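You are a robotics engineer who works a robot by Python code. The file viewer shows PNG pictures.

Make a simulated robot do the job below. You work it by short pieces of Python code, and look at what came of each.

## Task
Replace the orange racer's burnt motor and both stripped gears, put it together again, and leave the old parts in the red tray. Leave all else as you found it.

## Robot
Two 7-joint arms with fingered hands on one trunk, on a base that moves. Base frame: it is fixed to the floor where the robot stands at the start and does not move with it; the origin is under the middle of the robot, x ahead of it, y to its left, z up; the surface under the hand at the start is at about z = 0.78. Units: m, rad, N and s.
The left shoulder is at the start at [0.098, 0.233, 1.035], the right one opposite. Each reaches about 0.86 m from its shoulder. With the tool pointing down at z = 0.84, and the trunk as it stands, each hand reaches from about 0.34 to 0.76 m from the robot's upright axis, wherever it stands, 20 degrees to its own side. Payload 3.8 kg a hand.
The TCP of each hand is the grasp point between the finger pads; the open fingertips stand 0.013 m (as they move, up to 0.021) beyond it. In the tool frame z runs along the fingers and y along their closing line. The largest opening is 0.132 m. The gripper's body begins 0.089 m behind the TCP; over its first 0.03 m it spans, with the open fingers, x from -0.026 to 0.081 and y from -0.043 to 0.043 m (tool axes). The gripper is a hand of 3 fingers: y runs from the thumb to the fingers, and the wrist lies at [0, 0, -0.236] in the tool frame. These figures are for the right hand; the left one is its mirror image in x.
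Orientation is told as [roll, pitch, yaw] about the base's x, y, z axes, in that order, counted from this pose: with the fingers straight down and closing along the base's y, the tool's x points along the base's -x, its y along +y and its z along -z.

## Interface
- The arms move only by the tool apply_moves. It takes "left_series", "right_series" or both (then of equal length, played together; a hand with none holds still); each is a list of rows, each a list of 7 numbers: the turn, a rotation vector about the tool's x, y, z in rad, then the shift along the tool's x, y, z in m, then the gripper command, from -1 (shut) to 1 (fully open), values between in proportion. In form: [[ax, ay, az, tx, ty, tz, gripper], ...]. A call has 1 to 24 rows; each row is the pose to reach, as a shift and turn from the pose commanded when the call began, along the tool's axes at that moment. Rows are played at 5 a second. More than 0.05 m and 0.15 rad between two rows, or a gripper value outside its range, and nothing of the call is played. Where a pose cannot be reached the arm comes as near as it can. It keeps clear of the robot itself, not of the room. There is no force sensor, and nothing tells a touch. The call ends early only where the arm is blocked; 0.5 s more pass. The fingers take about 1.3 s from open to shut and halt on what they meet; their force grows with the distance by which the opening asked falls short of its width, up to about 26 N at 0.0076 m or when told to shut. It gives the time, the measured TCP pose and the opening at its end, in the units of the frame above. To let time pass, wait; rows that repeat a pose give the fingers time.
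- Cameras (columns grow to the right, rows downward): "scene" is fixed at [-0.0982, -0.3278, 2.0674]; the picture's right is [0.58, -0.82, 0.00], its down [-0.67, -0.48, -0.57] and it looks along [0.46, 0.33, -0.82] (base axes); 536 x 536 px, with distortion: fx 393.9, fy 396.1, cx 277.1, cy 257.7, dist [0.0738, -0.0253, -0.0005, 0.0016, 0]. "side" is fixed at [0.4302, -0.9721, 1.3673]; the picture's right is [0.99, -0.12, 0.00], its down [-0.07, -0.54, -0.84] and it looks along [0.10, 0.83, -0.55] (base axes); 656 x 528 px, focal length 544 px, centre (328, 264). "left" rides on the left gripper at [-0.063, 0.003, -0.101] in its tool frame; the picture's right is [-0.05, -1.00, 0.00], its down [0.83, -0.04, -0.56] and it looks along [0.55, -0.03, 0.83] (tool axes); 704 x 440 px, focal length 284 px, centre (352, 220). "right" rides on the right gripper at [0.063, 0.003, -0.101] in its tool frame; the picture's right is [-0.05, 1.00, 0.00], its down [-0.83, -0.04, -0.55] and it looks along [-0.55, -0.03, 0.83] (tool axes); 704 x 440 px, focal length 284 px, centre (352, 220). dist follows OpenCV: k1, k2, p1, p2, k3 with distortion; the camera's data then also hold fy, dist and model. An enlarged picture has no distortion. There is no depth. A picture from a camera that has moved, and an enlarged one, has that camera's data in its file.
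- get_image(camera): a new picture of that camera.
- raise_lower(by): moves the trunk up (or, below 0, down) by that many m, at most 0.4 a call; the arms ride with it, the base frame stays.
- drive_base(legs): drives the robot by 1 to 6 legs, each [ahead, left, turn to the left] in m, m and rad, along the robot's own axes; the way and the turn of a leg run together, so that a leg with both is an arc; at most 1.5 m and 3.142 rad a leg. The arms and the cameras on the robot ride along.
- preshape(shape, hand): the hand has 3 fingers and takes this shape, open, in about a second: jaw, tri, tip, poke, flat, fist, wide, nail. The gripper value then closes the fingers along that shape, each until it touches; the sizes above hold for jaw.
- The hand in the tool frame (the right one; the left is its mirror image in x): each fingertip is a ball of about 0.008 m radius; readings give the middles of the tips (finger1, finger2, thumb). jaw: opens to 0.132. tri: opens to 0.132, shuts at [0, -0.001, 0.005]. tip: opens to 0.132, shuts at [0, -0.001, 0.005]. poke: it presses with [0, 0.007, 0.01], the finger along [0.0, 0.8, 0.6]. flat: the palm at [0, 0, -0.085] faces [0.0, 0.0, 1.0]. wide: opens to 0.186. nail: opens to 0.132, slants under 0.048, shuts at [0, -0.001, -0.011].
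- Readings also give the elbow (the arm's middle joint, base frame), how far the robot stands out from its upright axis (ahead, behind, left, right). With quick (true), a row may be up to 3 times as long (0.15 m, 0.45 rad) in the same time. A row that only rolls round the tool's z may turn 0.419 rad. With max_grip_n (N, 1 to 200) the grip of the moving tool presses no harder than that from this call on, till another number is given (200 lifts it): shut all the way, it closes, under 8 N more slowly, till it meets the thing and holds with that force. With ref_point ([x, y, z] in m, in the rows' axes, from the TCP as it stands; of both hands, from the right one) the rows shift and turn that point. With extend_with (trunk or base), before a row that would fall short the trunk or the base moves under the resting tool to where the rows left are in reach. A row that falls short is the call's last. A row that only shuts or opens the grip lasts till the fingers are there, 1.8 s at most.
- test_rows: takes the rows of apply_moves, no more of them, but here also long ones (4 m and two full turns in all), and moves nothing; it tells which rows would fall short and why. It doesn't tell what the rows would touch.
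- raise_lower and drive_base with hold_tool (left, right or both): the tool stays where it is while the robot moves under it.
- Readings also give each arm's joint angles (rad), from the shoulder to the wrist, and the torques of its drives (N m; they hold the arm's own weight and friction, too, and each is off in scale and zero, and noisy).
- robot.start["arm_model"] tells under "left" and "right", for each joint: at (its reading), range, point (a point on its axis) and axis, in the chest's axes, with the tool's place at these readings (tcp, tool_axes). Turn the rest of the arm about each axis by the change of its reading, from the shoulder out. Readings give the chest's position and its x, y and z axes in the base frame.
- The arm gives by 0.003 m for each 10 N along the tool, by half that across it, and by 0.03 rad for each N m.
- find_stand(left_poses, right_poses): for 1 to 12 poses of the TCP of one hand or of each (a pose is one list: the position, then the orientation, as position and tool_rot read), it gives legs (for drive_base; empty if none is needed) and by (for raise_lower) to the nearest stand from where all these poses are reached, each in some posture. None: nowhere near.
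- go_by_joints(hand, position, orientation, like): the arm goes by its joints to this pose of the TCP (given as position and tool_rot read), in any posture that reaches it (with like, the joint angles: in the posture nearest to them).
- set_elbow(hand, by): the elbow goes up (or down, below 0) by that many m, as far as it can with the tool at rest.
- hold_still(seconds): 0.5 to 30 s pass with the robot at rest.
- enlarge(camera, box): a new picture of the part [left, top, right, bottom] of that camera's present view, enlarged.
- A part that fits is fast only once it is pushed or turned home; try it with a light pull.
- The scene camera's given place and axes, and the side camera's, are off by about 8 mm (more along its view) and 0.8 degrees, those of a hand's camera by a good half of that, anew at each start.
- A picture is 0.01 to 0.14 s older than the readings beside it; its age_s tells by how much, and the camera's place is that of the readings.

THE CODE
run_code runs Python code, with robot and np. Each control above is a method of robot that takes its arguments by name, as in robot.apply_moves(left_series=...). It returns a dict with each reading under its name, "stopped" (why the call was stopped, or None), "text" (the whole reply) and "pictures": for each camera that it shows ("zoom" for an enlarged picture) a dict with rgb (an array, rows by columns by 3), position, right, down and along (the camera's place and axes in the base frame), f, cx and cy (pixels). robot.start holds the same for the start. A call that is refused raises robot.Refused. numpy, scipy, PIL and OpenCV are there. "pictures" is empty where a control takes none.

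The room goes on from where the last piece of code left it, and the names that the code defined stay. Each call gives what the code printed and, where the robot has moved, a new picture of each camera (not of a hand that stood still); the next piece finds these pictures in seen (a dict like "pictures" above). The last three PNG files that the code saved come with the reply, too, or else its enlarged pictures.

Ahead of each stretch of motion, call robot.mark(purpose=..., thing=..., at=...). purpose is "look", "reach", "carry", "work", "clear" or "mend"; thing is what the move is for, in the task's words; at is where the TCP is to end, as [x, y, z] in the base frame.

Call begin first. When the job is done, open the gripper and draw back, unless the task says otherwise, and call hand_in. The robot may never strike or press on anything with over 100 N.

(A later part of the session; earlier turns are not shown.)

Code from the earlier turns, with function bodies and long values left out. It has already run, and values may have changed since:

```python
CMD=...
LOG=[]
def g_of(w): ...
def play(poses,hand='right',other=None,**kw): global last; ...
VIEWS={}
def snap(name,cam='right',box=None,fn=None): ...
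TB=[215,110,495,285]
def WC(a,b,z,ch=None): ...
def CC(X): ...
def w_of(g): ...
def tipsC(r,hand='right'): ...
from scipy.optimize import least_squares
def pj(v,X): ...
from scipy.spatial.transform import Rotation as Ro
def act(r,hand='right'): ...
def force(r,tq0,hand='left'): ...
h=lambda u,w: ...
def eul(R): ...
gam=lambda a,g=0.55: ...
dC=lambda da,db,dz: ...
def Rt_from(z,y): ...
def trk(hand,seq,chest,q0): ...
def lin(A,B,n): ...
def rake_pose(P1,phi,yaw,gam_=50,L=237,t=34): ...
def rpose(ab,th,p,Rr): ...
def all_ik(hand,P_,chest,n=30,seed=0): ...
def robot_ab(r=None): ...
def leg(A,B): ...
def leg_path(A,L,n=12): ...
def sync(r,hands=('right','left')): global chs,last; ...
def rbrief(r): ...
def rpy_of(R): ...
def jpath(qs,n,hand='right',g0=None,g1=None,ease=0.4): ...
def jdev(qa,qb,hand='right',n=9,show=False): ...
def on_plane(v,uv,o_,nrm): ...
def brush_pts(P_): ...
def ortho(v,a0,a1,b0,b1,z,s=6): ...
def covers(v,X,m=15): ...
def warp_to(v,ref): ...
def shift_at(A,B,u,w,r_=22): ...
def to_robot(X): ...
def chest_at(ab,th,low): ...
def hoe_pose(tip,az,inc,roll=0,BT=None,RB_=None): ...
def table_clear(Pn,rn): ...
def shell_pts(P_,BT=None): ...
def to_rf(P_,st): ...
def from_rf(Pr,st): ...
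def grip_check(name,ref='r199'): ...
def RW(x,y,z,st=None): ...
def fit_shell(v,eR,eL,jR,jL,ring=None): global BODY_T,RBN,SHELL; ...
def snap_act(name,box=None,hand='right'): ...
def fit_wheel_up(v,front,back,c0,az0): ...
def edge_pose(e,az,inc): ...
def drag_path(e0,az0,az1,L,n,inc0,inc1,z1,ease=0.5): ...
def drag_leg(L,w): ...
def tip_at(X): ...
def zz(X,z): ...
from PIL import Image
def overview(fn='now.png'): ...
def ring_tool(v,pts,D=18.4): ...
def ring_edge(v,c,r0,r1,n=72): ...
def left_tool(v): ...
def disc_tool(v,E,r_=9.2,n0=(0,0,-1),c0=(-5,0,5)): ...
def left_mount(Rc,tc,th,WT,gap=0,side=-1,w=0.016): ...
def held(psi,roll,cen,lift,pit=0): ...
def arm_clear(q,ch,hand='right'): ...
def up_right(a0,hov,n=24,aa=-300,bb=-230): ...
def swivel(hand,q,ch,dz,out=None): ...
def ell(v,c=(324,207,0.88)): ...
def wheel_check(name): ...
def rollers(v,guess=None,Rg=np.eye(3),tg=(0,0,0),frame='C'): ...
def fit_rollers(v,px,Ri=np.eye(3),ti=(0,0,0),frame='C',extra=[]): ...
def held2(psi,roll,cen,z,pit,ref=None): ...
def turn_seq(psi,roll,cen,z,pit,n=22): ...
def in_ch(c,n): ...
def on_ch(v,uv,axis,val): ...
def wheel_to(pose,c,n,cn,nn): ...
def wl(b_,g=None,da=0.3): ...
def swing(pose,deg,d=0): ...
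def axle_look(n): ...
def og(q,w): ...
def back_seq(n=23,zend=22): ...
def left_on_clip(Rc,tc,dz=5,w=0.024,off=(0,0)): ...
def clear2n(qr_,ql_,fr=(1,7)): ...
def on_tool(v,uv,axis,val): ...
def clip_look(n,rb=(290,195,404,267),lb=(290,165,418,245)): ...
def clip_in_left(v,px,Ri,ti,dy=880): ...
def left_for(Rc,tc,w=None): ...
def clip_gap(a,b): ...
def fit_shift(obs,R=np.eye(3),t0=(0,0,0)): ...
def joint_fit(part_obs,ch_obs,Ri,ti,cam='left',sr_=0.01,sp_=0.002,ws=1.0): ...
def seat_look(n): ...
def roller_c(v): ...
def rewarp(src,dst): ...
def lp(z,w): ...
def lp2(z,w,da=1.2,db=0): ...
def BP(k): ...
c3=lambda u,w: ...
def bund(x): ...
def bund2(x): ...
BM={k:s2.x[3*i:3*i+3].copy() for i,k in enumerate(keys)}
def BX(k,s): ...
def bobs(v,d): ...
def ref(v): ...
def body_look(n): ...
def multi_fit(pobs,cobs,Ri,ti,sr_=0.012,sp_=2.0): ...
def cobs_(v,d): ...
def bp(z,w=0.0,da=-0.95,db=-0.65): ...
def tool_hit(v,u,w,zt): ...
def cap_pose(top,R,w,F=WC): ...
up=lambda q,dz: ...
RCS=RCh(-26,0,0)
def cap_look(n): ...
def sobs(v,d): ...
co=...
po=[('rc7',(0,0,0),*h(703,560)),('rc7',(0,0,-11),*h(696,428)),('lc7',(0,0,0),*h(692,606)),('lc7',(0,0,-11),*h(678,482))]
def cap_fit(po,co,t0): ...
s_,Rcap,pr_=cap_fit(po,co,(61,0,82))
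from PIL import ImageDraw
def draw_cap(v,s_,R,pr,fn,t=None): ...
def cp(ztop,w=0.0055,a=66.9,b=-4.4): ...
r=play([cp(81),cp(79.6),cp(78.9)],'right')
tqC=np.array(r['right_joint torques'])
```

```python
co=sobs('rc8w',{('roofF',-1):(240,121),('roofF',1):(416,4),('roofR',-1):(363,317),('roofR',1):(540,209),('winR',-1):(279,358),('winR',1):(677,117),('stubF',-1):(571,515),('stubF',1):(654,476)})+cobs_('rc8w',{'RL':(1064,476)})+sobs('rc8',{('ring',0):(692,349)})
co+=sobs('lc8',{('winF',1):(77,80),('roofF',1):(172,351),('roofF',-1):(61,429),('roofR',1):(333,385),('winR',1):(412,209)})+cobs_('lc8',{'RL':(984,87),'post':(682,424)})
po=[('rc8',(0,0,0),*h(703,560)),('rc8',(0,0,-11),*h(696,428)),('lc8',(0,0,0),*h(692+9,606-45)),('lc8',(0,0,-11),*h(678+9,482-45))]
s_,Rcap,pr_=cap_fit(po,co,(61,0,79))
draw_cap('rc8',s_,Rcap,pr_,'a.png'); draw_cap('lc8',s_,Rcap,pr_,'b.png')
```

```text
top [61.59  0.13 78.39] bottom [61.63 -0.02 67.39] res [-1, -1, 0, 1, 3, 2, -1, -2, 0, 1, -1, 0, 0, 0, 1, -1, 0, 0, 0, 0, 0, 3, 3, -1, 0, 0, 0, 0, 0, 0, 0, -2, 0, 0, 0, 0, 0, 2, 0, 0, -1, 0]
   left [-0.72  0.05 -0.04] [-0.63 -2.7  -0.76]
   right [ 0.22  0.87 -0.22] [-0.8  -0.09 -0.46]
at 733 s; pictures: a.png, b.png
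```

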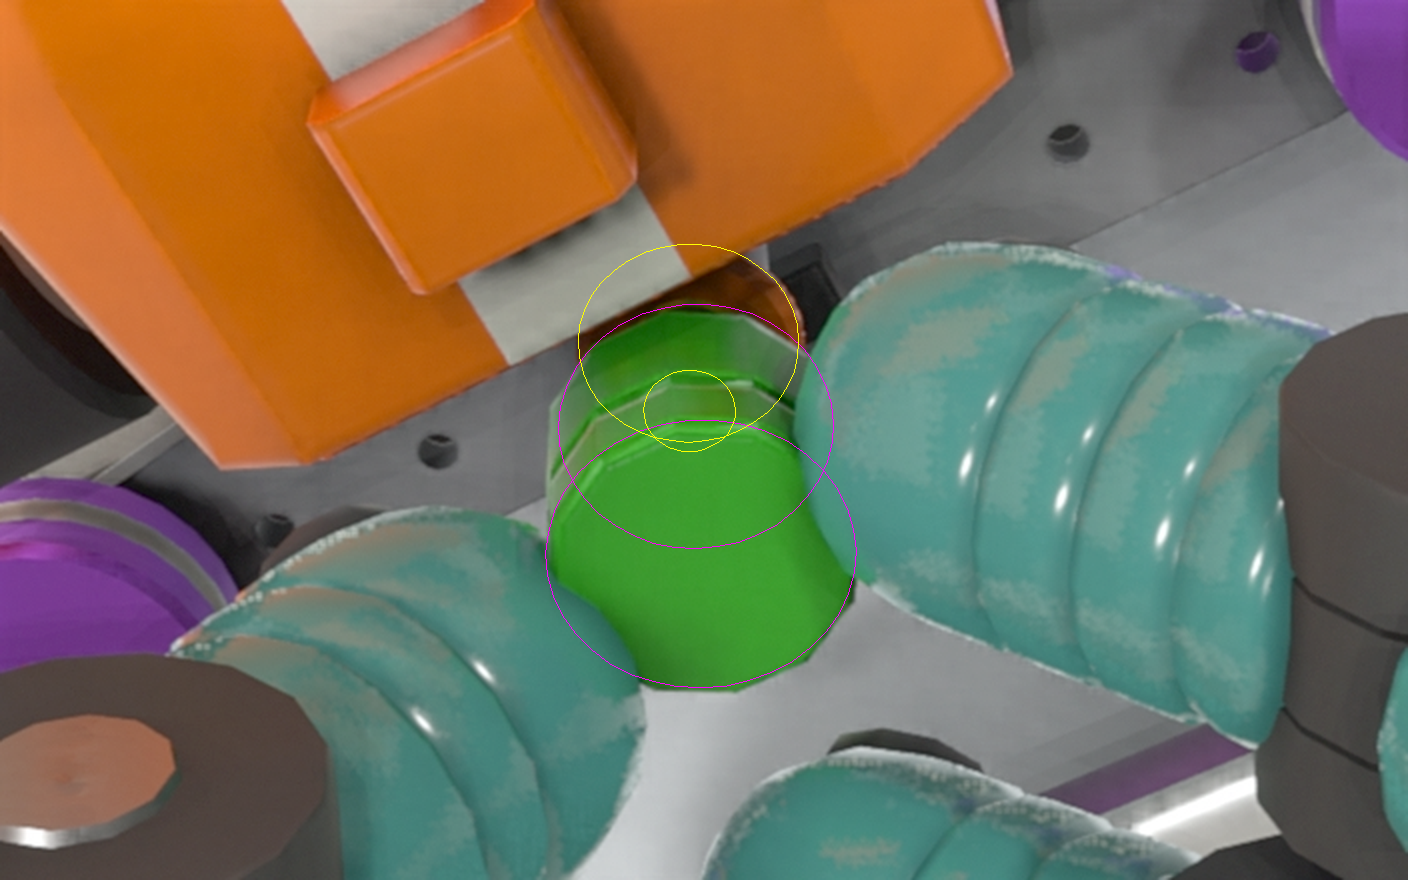

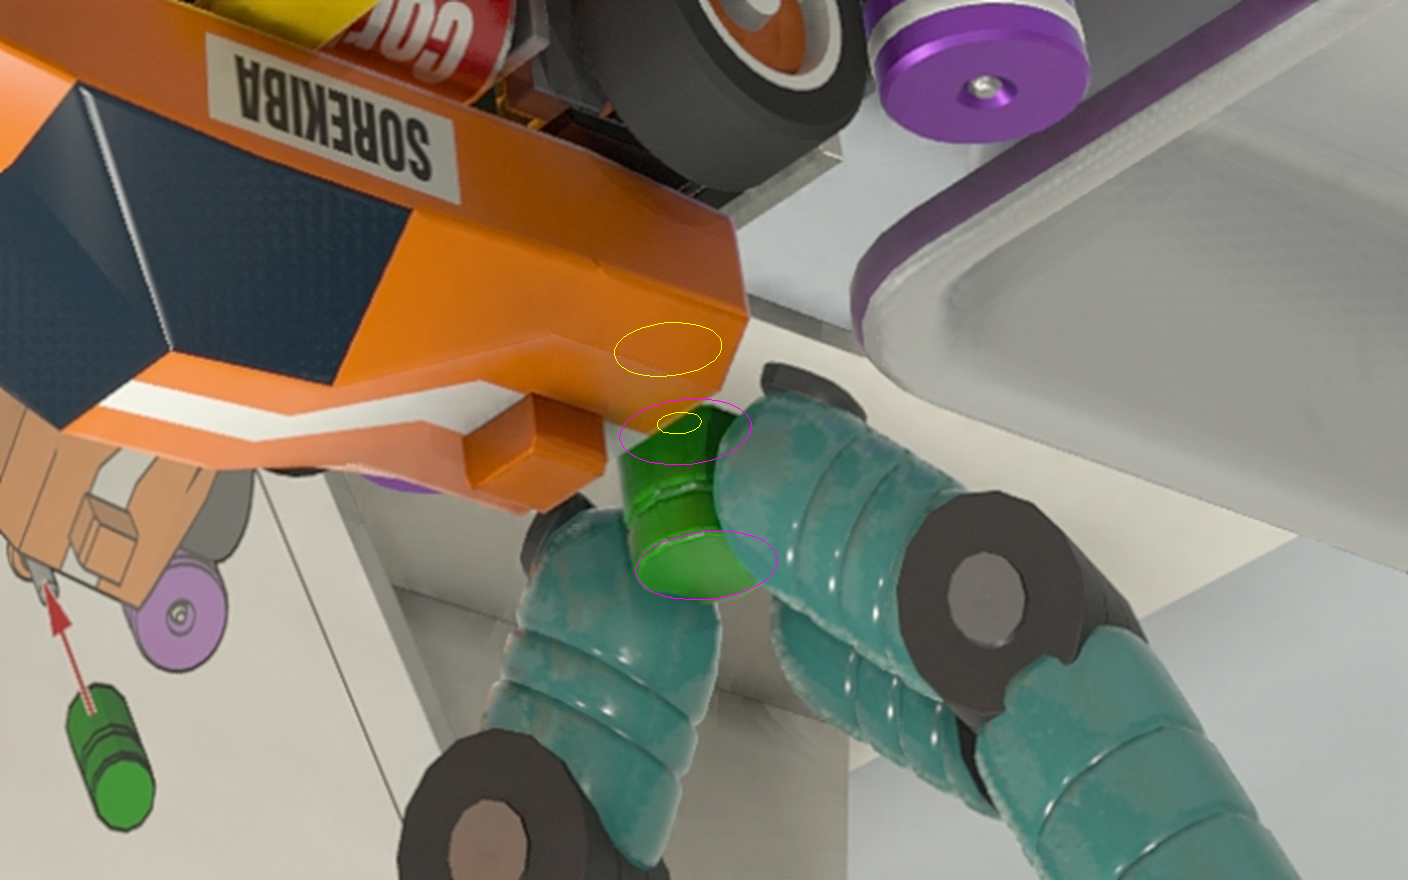

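```python
def cp(ztop,w=0.0055,a=66.45,b=-4.4): return (WC(a,b,ztop+3.0),RCS,g_of(w))
robot.mark(purpose='work',thing='green cap',at=[float(x) for x in cp(71.2)[0]])
r=play([cp(77.8),cp(76.6),cp(75.4),cp(74.2)],'right')
cap_look('c9'); print(CC(np.array(r['right_position'])),eul(act(r)[1]),force(r,tqC,'right'),np.round(np.array(r['right_fingertips'])*1000,1).tolist())
gam(VIEWS['sc9']['rgb'],0.7).resize((1312,1056),Image.LANCZOS).save('b.png')
```

```text
t 734.3 right pos [ 0.594 -0.173  0.857] err mm [ 1.3  0.8 -0.3] rot err mrad [-1. -1.  8.] w 0.0061 stopped None
[67.5 -3.2 76.9] [-25.6  -0.1  -0. ] [-0.4  0.5  0. ] [[12.5, 13.1, 5.3], [-11.4, 7.3, 3.7], [0.3, -9.9, 4.6]]
at 734 s; pictures: scene, right, side, a.png, c.png, b.png
```

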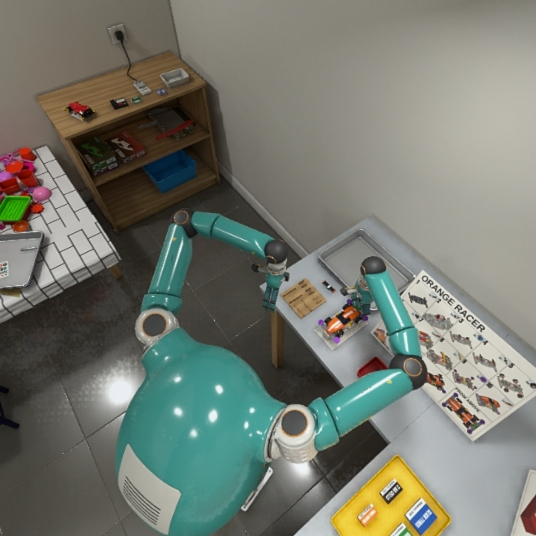

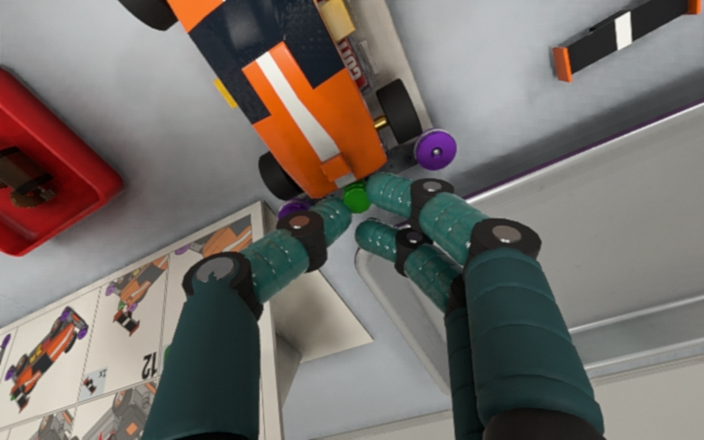

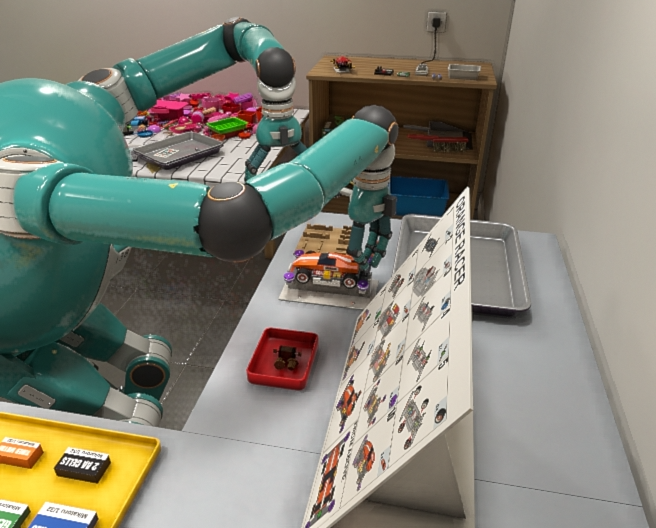

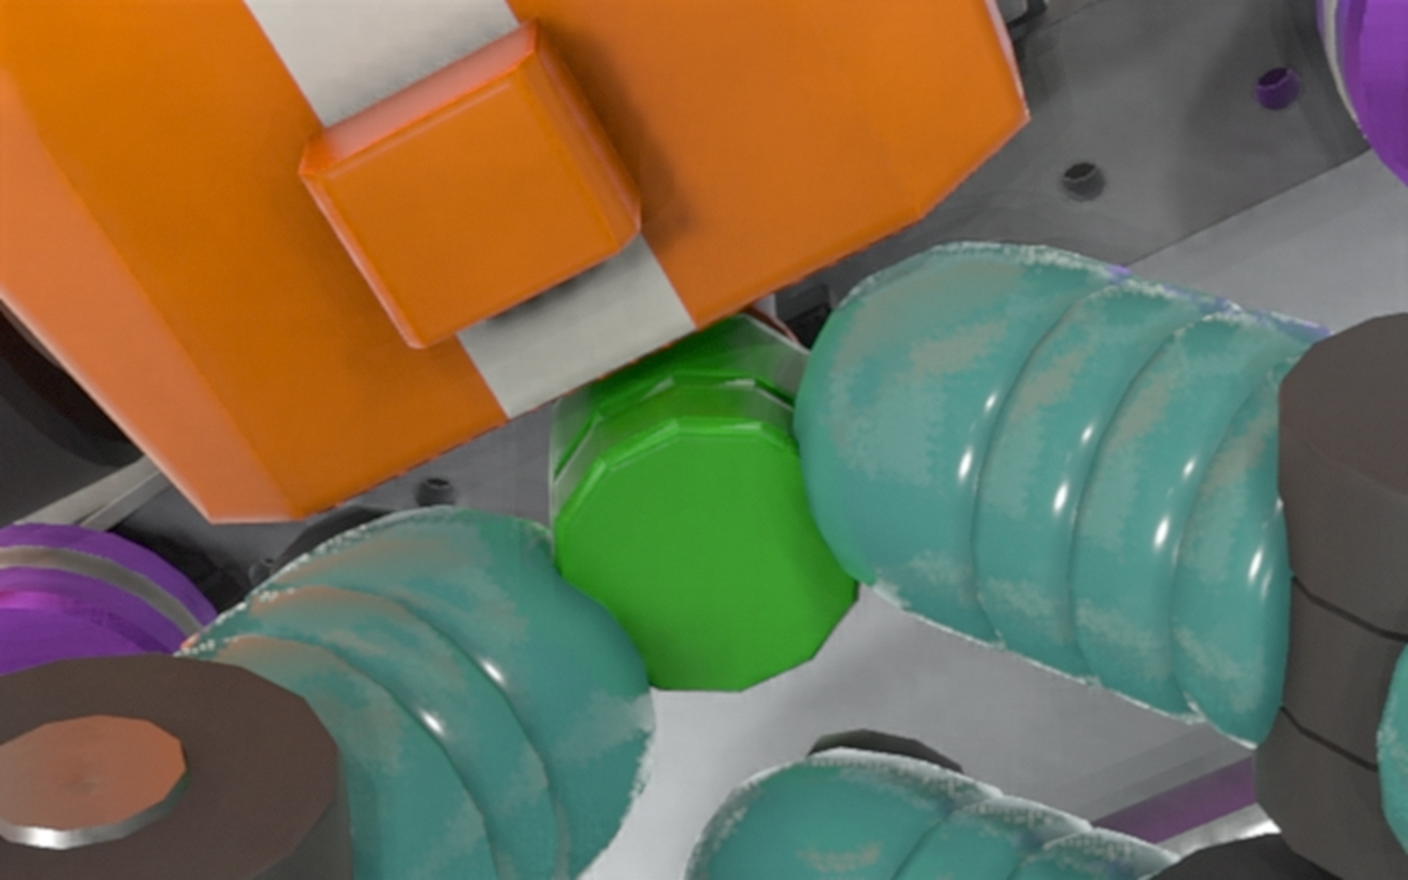

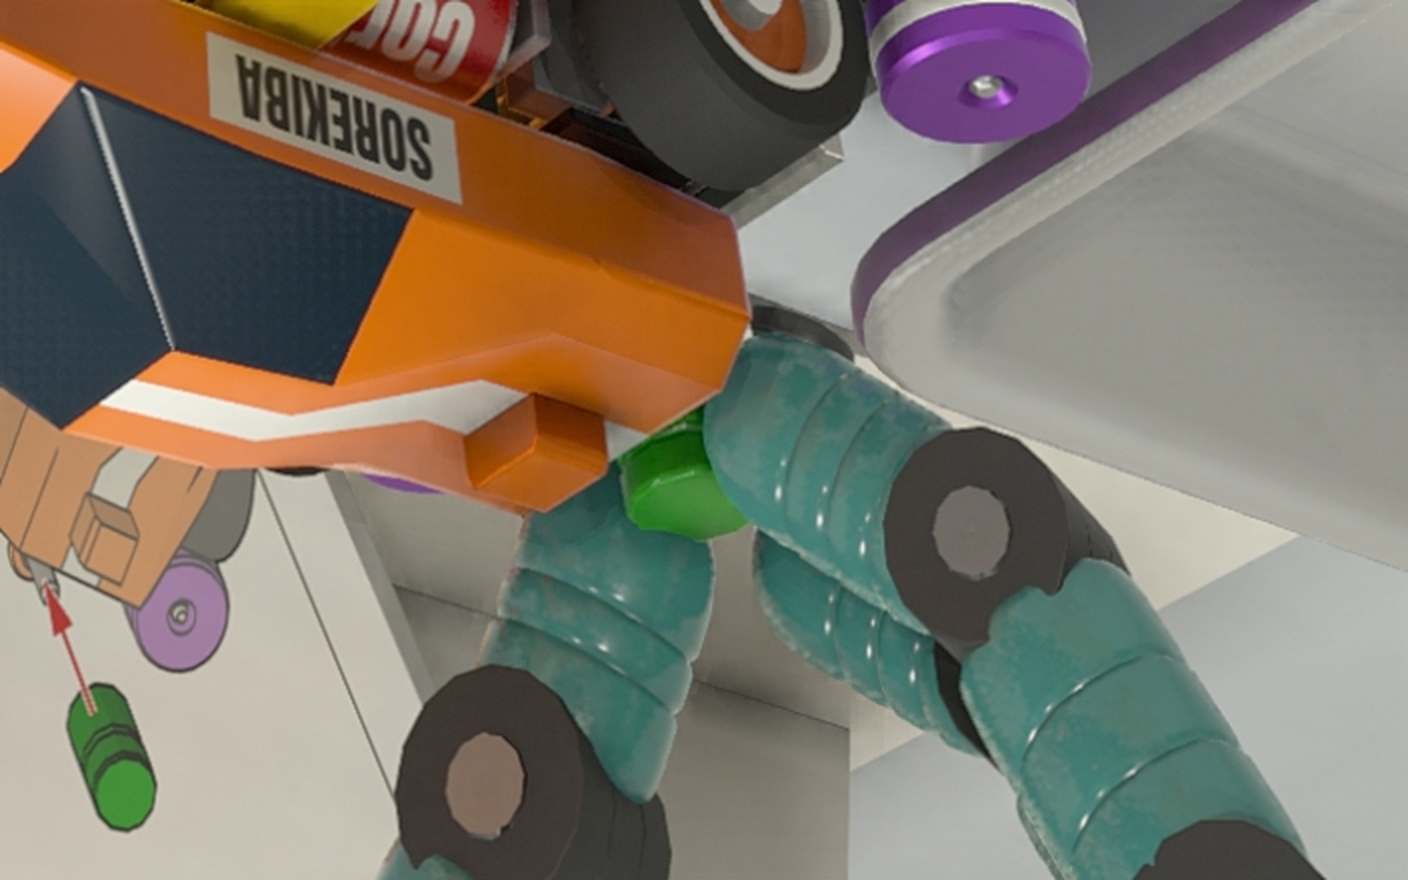

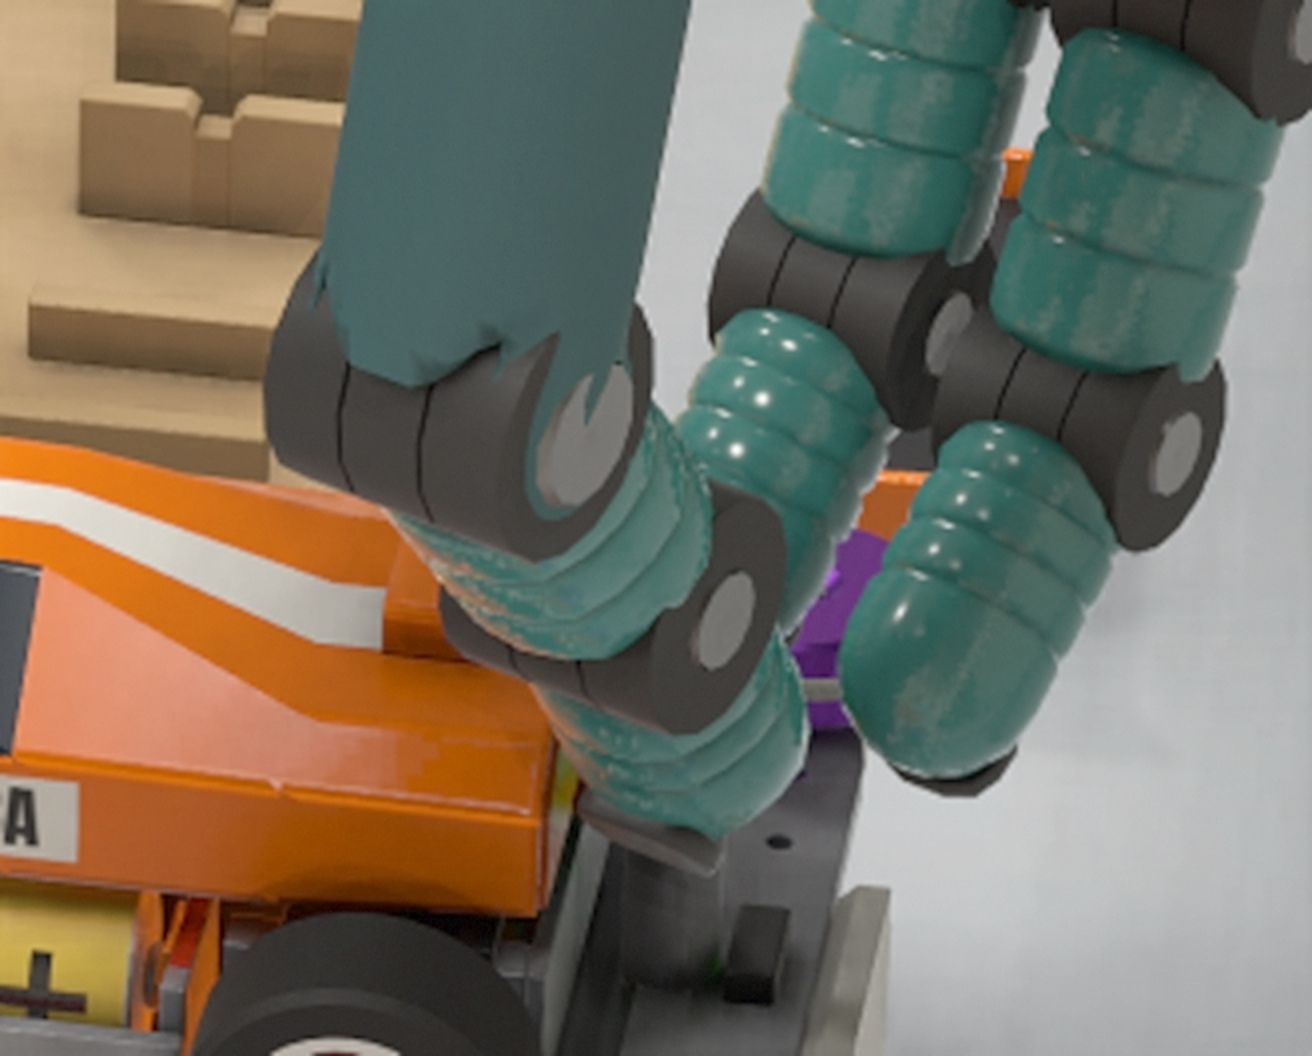

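```python
def cp(ztop,w=0.0055,a=66.7,b=-4.4): return (WC(a,b,ztop+3.0),RCS,g_of(w))
r=play([cp(72.8),cp(71.2),cp(69.7),cp(68.4)],'right')
cap_look('c10'); print(CC(np.array(r['right_position'])),eul(act(r)[1]),force(r,tqC,'right'),np.round(np.array(r['right_fingertips'])*1000,1).tolist())
gam(VIEWS['sc10']['rgb'],0.7).resize((1312,1056),Image.LANCZOS).save('b.png')
draw_cap('lc10',s_,np.eye(3),pr_,'c.png',t=(61.1,0,71.2))
```

```text
t 735.6 right pos [ 0.594 -0.174  0.853] err mm [ 0.6 -0.2  1.2] rot err mrad [-1. -1.  8.] w 0.0062 stopped None
[67.3 -4.4 72.6] [-25.6  -0.1  -0. ] [-0.7  0.4 -3.1] [[11.8, 11.7, 5.1], [-12.1, 7.9, 3.8], [0.0, -10.3, 4.2]]
at 736 s; pictures: scene, right, side, a.png, b.png, c.png
```

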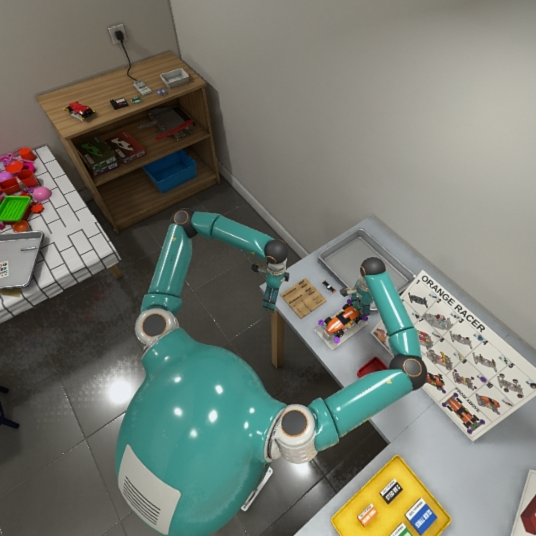

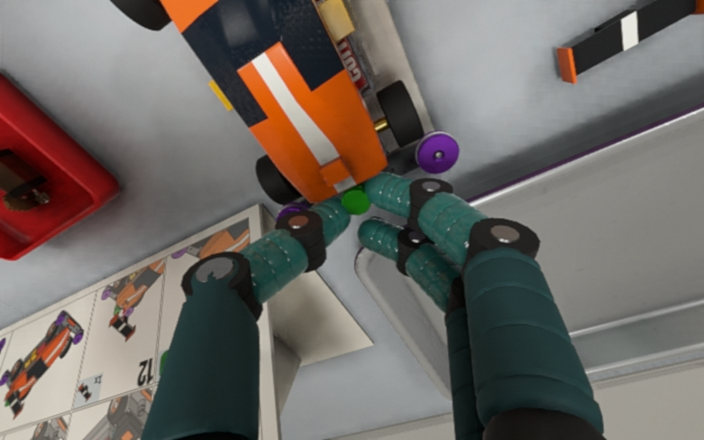

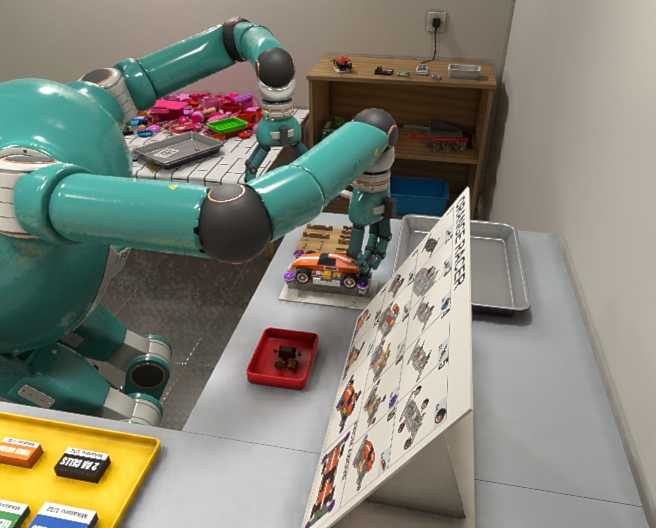

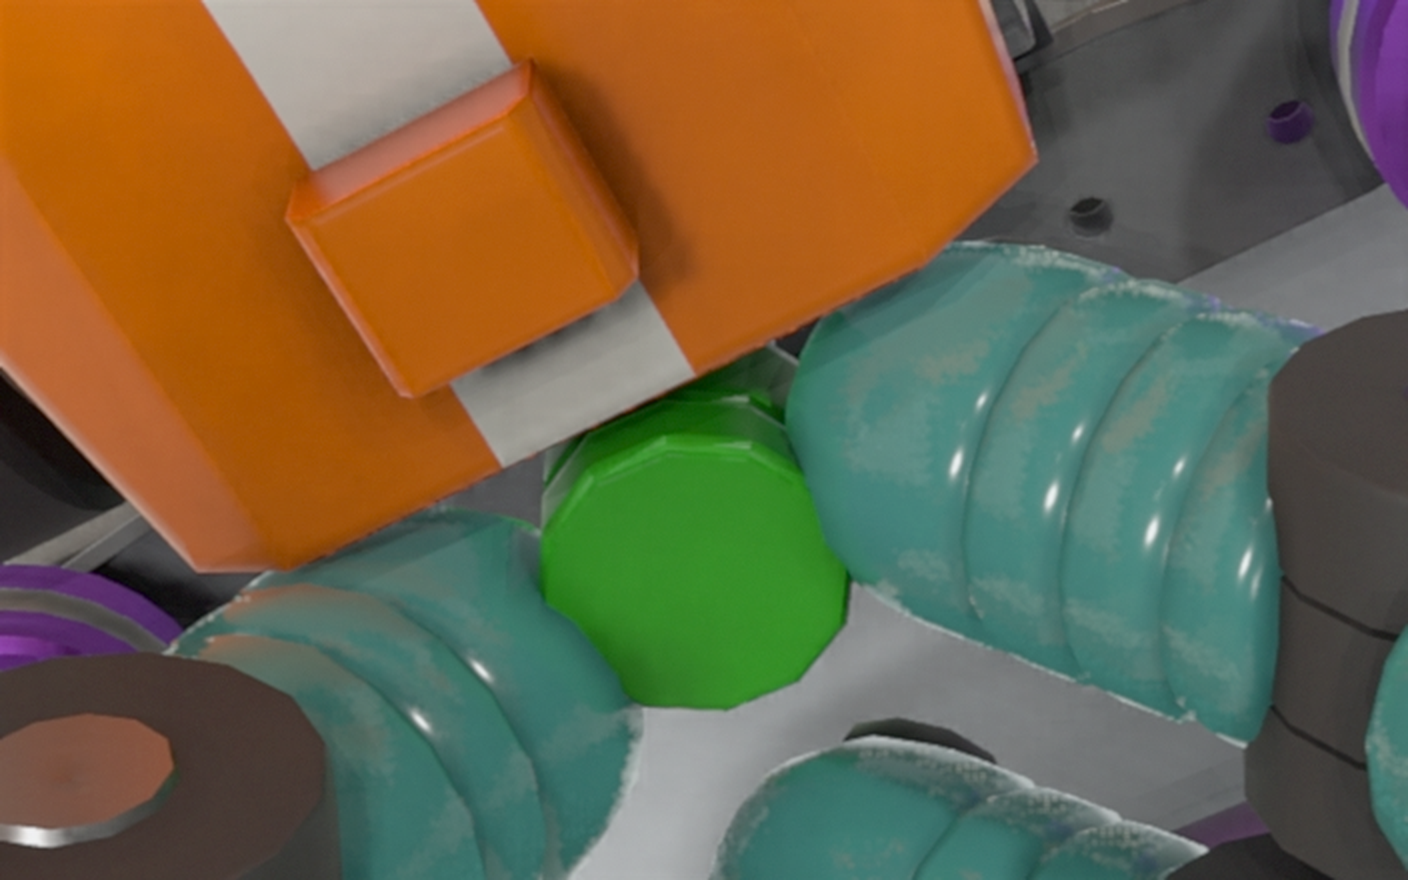

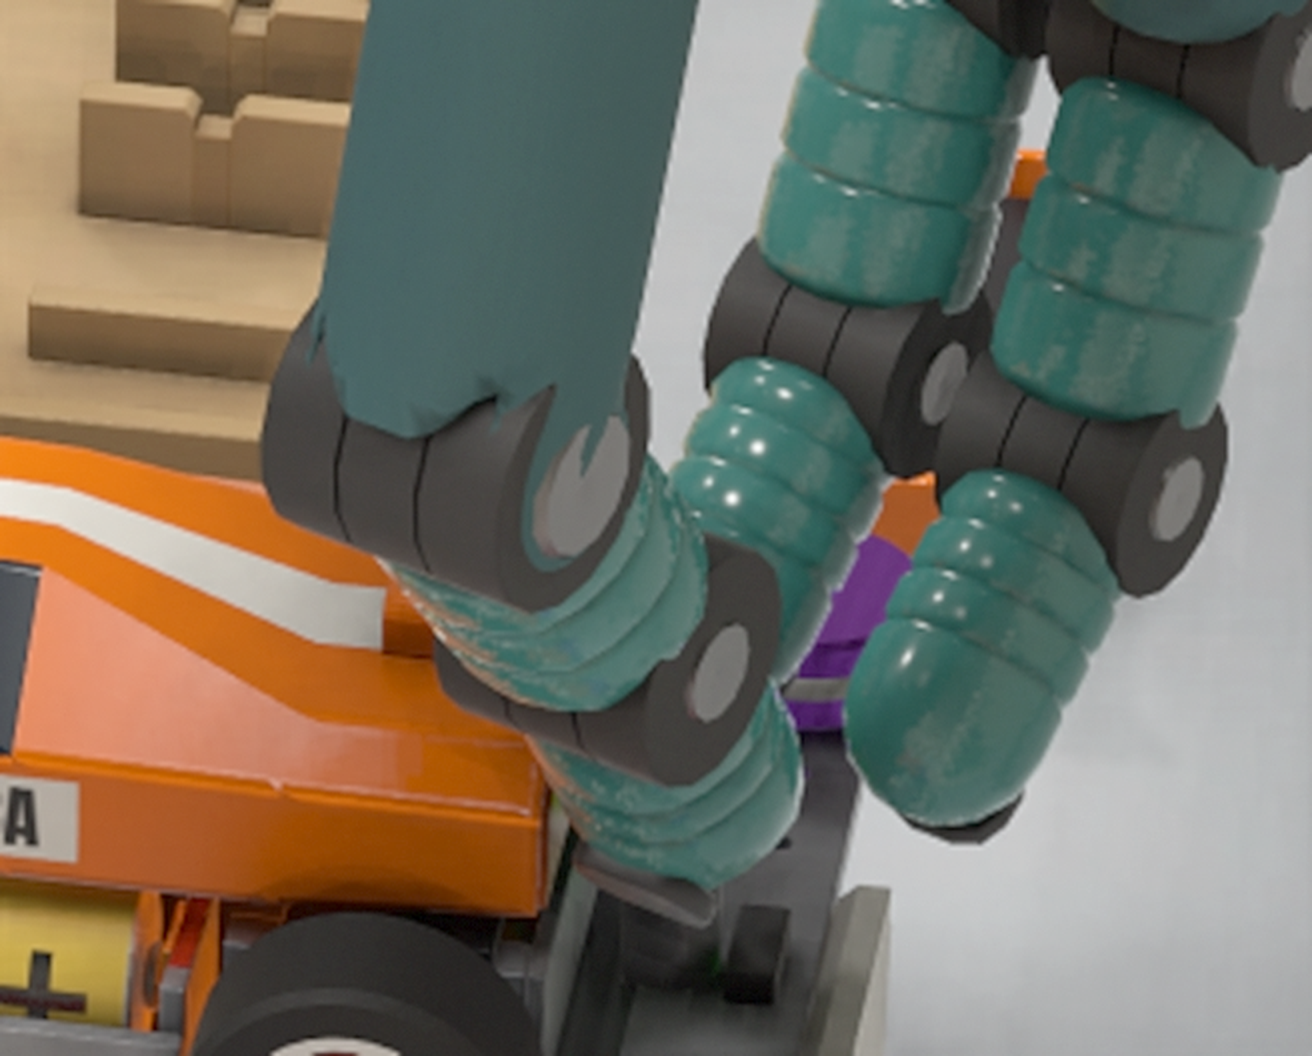

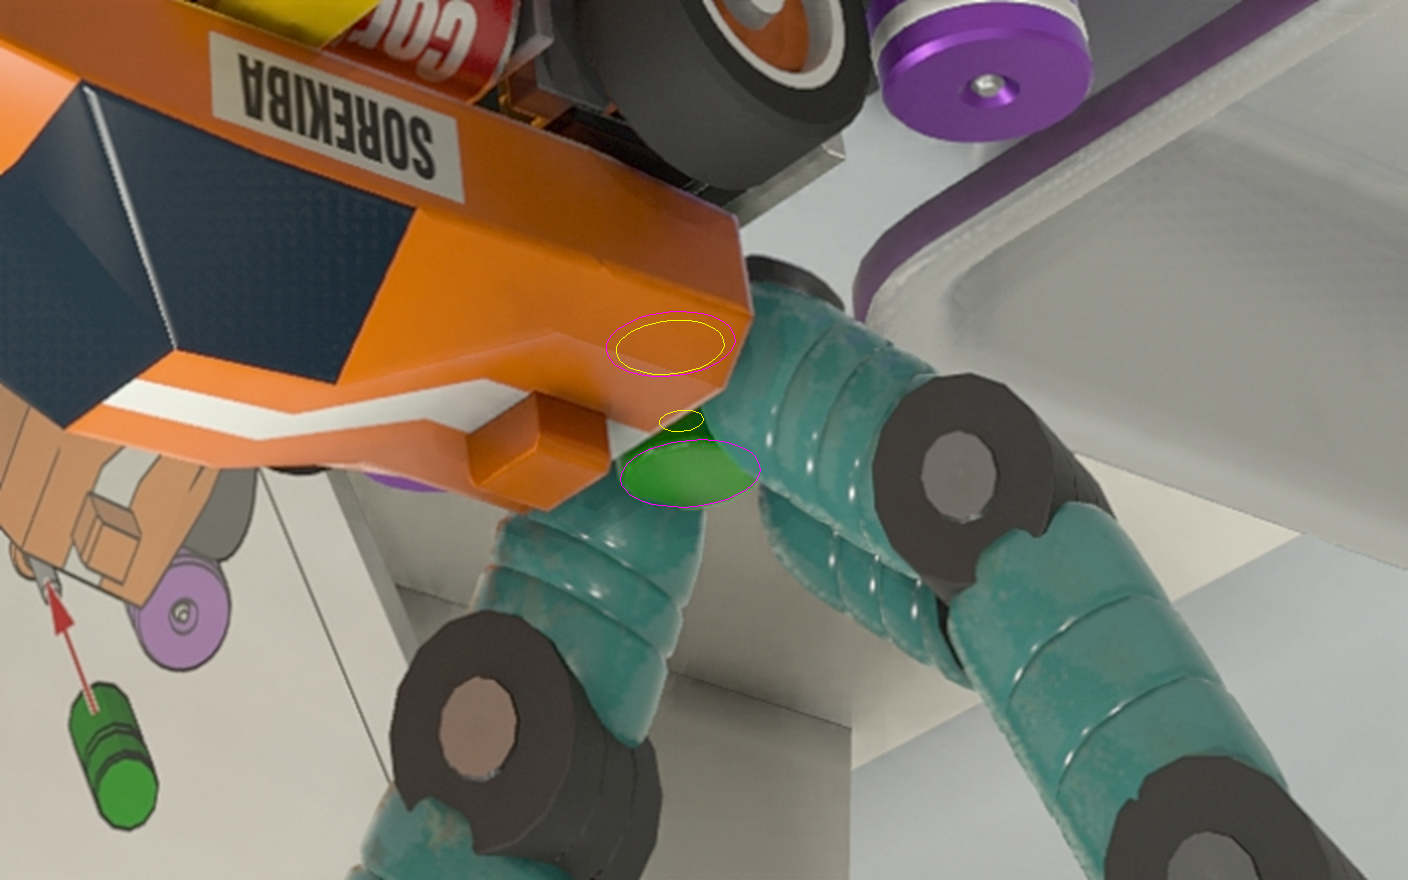

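```python
snap('sc10w','side',[280,222,380,302])
r=play([cp(70.2),cp(72.2),cp(73.8)],'right')
cap_look('c11'); print(CC(np.array(r['right_position'])),eul(act(r)[1]),force(r,tqC,'right'),np.round(np.array(r['right_fingertips'])*1000,1).tolist())
gam(VIEWS['sc11']['rgb'],0.7).resize((1312,1056),Image.LANCZOS).save('b.png')
draw_cap('lc11',s_,np.eye(3),pr_,'c.png',t=(61.1,0,71.2))
```

```text
t 736.6 right pos [ 0.592 -0.174  0.855] err mm [-0.8  0.5 -1.4] rot err mrad [-1. -1.  8.] w 0.0067 stopped None
[65.8 -4.2 75.4] [-25.6  -0.1  -0. ] [-0.3 -0.1  1.5] [[11.8, 13.2, 5.3], [-12.1, 7.9, 3.8], [0.0, -10.3, 4.2]]
at 737 s; pictures: scene, right, side, a.png, b.png, c.png
```

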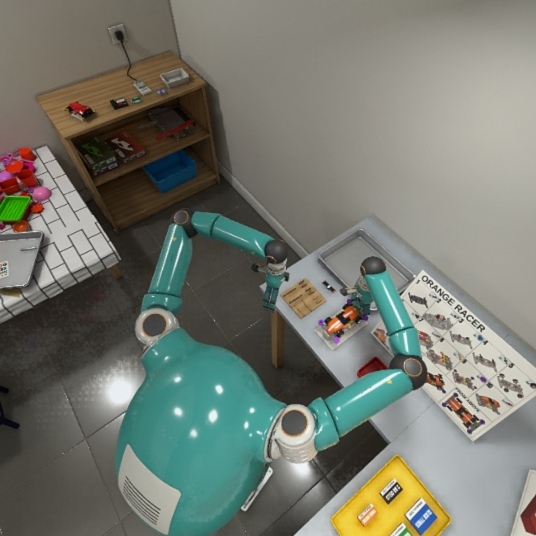

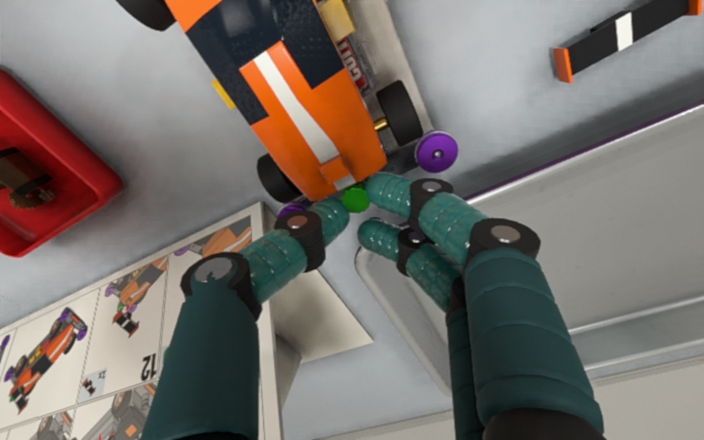

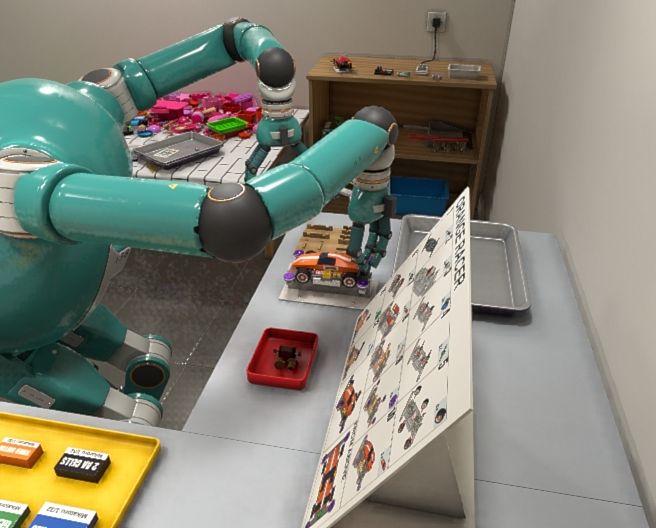

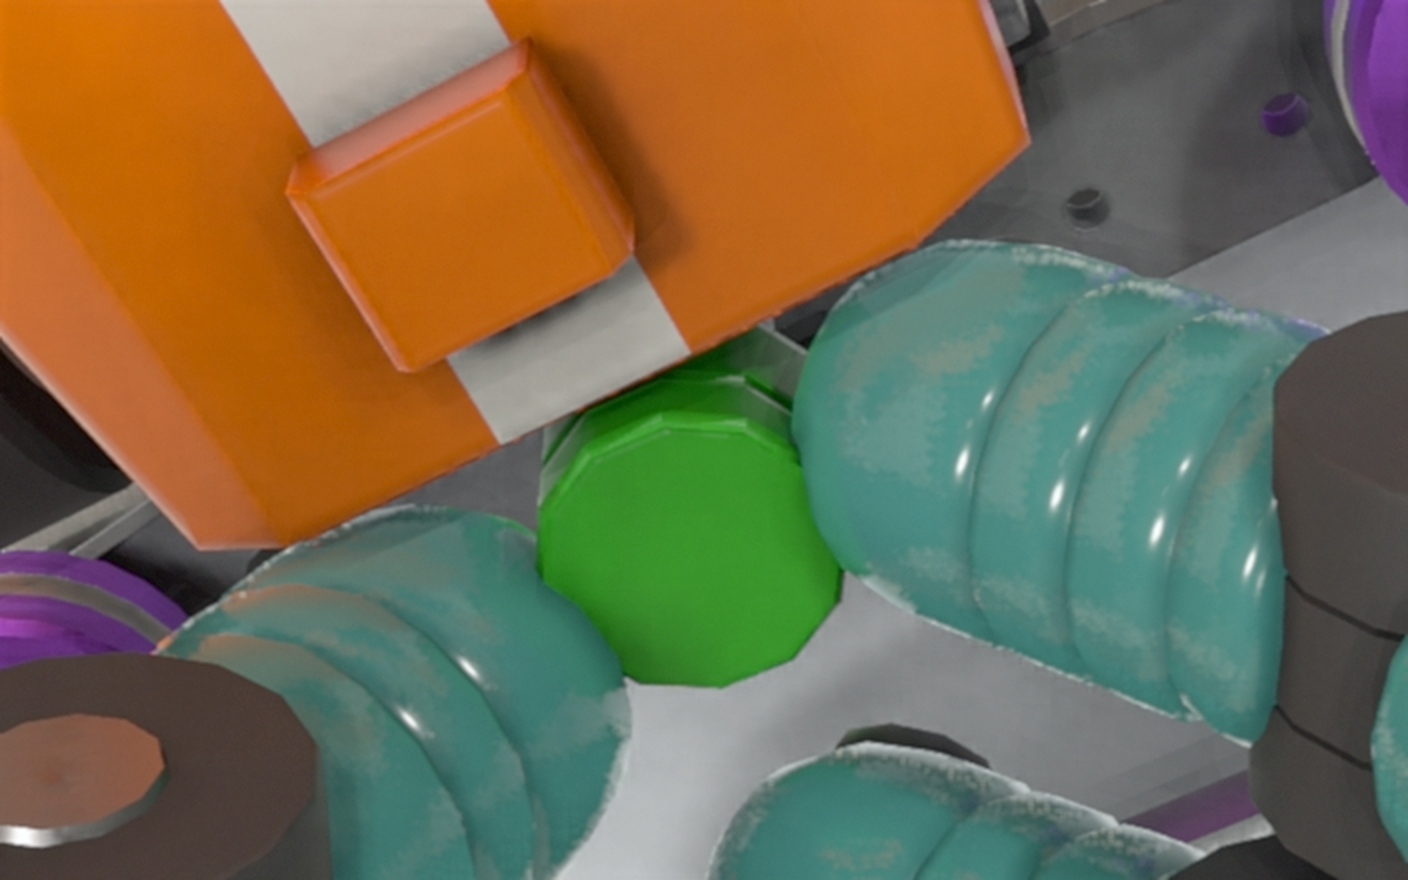

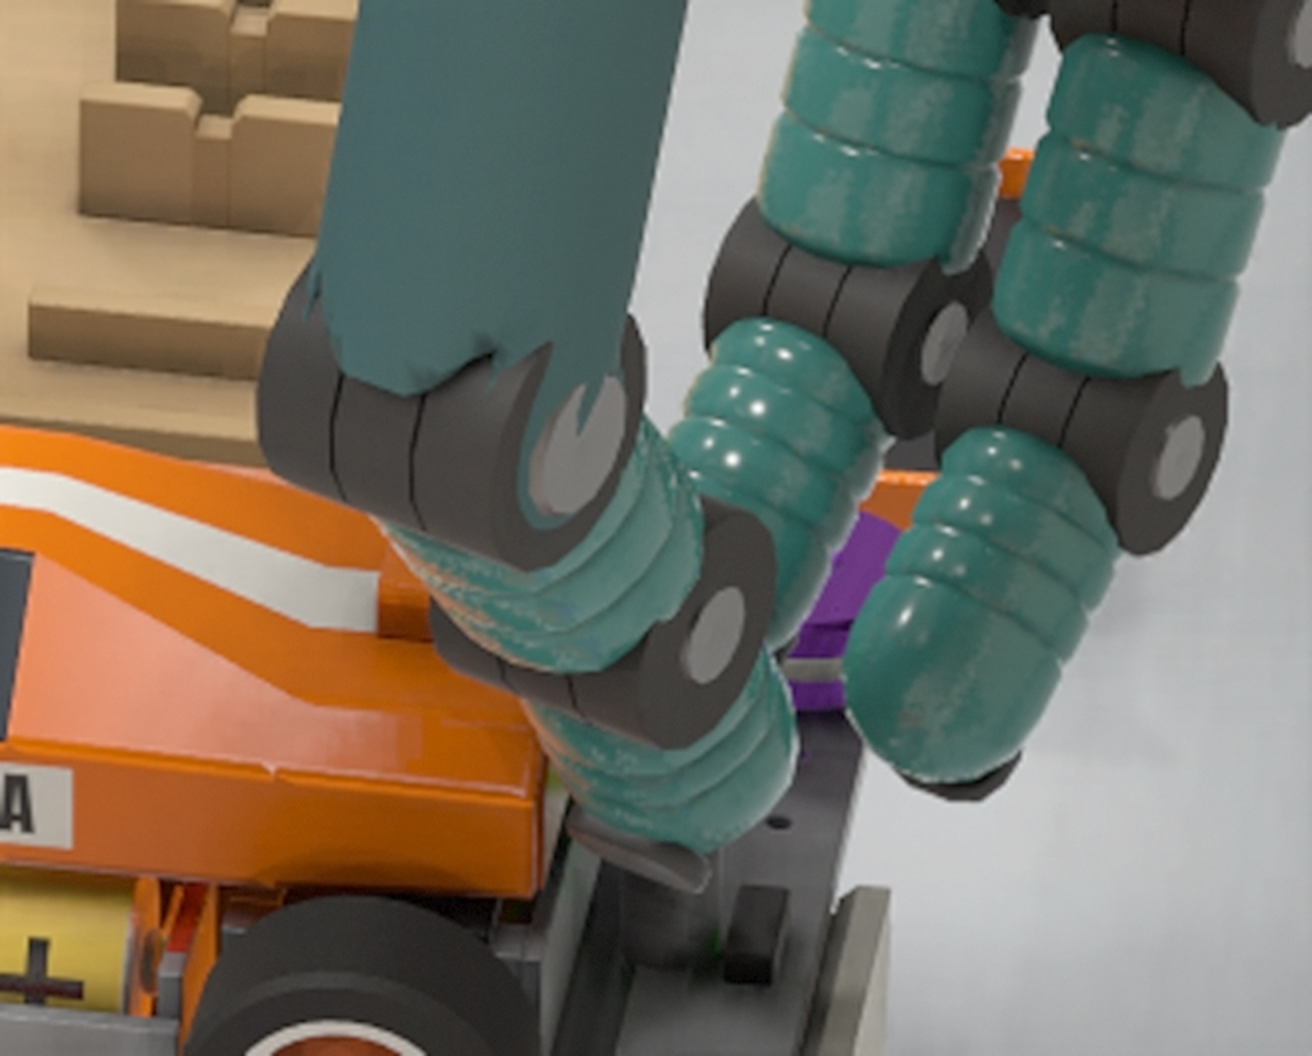

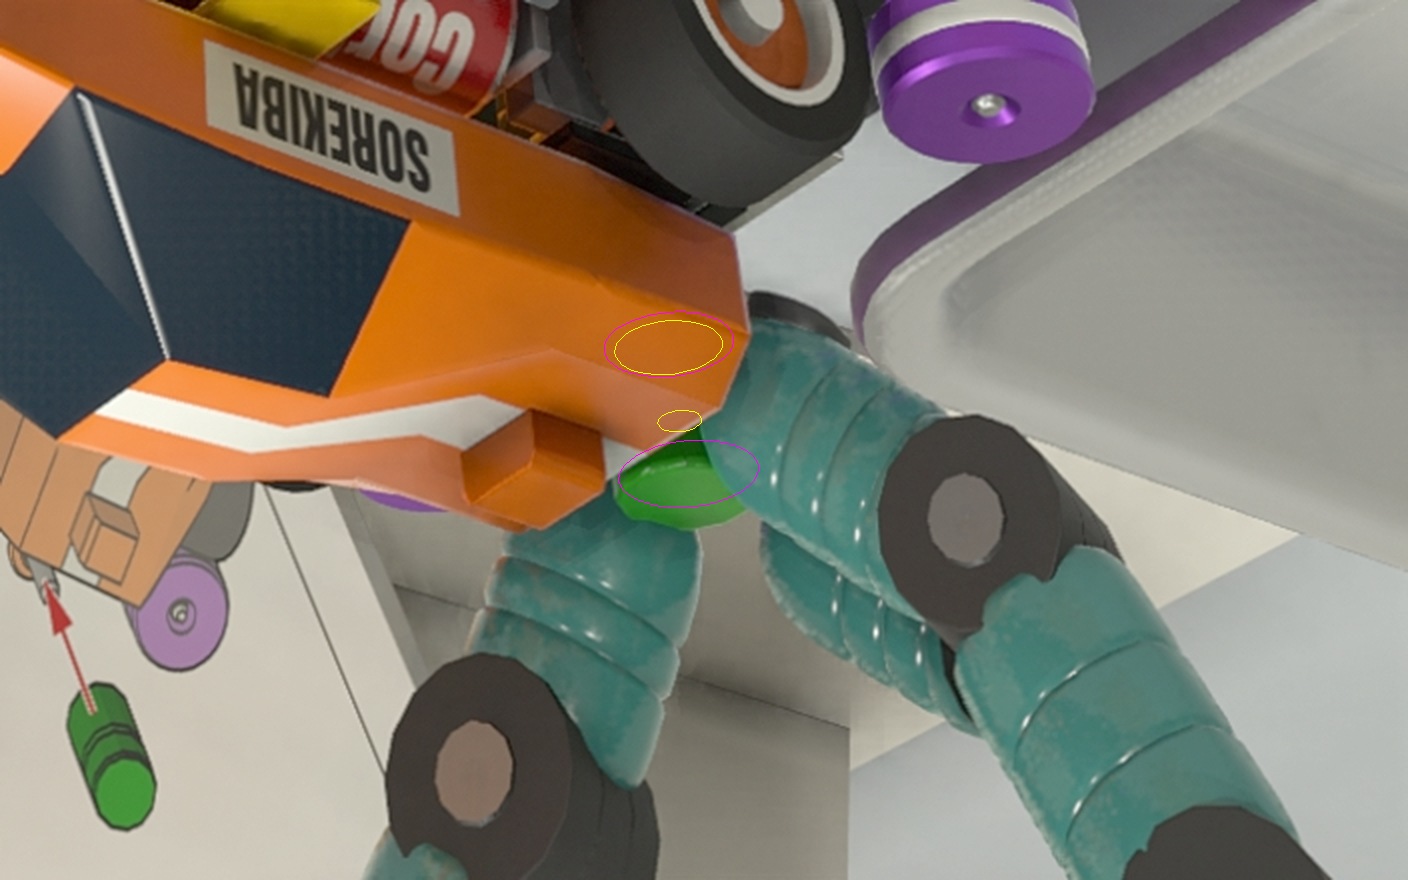

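```python
snap_act('rw0',[524,0,704,112]); snap('sw0','side',[345,222,405,270])
for i in range(0,14):
    hd,c,rr=LOG[i]; print(i,hd,rr['t'],CC(c[0]),eul(c[1]),round(w_of(c[2]),1),'w',rr[hd+'_grip_width'],CC(np.array(rr[hd+'_position'])))
S=Image.new('RGB',(1408,1320))
for i,v in enumerate(['r2t','r3t','r4t','r9t','r12t','r13t']):
    S.paste(gam(VIEWS[v]['rgb'],0.7),(704*(i%2),440*(i//2))); print(v,CC(VIEWS[v]['cmd'][0]),eul(VIEWS[v]['cmd'][1]),round(w_of(VIEWS[v]['cmd'][2]),1))
S.save('a.png'); print(TB)
gam(VIEWS['rw0']['rgb'],0.6).resize((1408,880),Image.LANCZOS).save('b.png')
S=Image.new('RGB',(1968,1056))
for i,v in enumerate(['side0','s2a','s2t','s4t','s11a','s12a']):
    S.paste(gam(VIEWS[v]['rgb'],0.7),(656*(i%3),528*(i//3)))
S.save('c.png')
```

```text
0 right 2.6 [-65.3 -62.2 170. ] [ 9.4  0.  -0. ] 80.0 w 0.0831 [-66.9 -62.3 170.1]
1 right 4.1 [ 23.3 -10.4 125. ] [ 2.  0. -0.] 75.0 w 0.0749 [ 23.6 -10.2 125.3]
2 right 6.6 [43.1 -0.7 87. ] [-0.1  0.  -0. ] 72.0 w 0.072 [42.9 -0.9 86.8]
3 right 7.9 [43.1 -0.7 87. ] [-0.1  0.  -0. ] 0.0 w 0.052 [43.  -0.9 87.1]
4 right 10.1 [ 43.1  -0.7 112. ] [-0.1  0.  -0. ] 0.0 w 0.0515 [ 42.2  -1.3 113.2]
5 right 11.4 [43.4 -1.1 98. ] [-0.6  4.5  0. ] 0.0 w 0.0515 [43.   0.7 98.4]
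6 right 13.1 [44.  -1.6 87.3] [-0.8  4.8  0. ] 0.0 w 0.0515 [44.4 -1.2 87.5]
7 left 16.4 [-34.4 249.5 190. ] [89.9  0.  -0. ] 0.0 w 0.0 [-34.  249.2 191.3]
8 left 21.2 [ -8.6   9.8 117.9] [162.7 -53.7 -14.1] 0.0 w 0.0 [ -8.6   9.3 116.9]
9 left 23.1 [ 6.3  6.8 98.4] [162.7 -53.7 -14.1] 0.0 w 0.0 [ 8.   6.  99.7]
10 right 25.6 [ 44.   -1.6 103.3] [-0.8  4.8  0. ] 0.0 w 0.0517 [ 42.   -1.8 103.2]
11 right 28.4 [ 68.4 134.3  36. ] [-0.1  0.   0. ] 0.0 w 0.0517 [ 68.1 135.2  37.5]
12 right 29.9 [ 68.4 134.3  16.5] [-0.1  0.  -0. ] 0.0 w 0.0514 [ 68.2 134.6  18.6]
13 right 31.6 [ 68.4 134.3  15.8] [-0.1  0.  -0. ] 68.0 w 0.0677 [ 67.9 133.7  16.7]
r2t [ 23.3 -10.4 125. ] [ 2.  0. -0.] 75.0
r3t [43.1 -0.7 87. ] [-0.1  0.  -0. ] 72.0
r4t [43.1 -0.7 87. ] [-0.1  0.  -0. ] 0.0
r9t [44.  -1.6 87.3] [-0.8  4.8  0. ] 0.0
r12t [ 68.4 134.3  36. ] [-0.1  0.   0. ] 0.0
r13t [ 68.4 134.3  16.5] [-0.1  0.  -0. ] 0.0
[215, 110, 495, 285]
at 737 s; pictures: a.png, b.png, c.png
```

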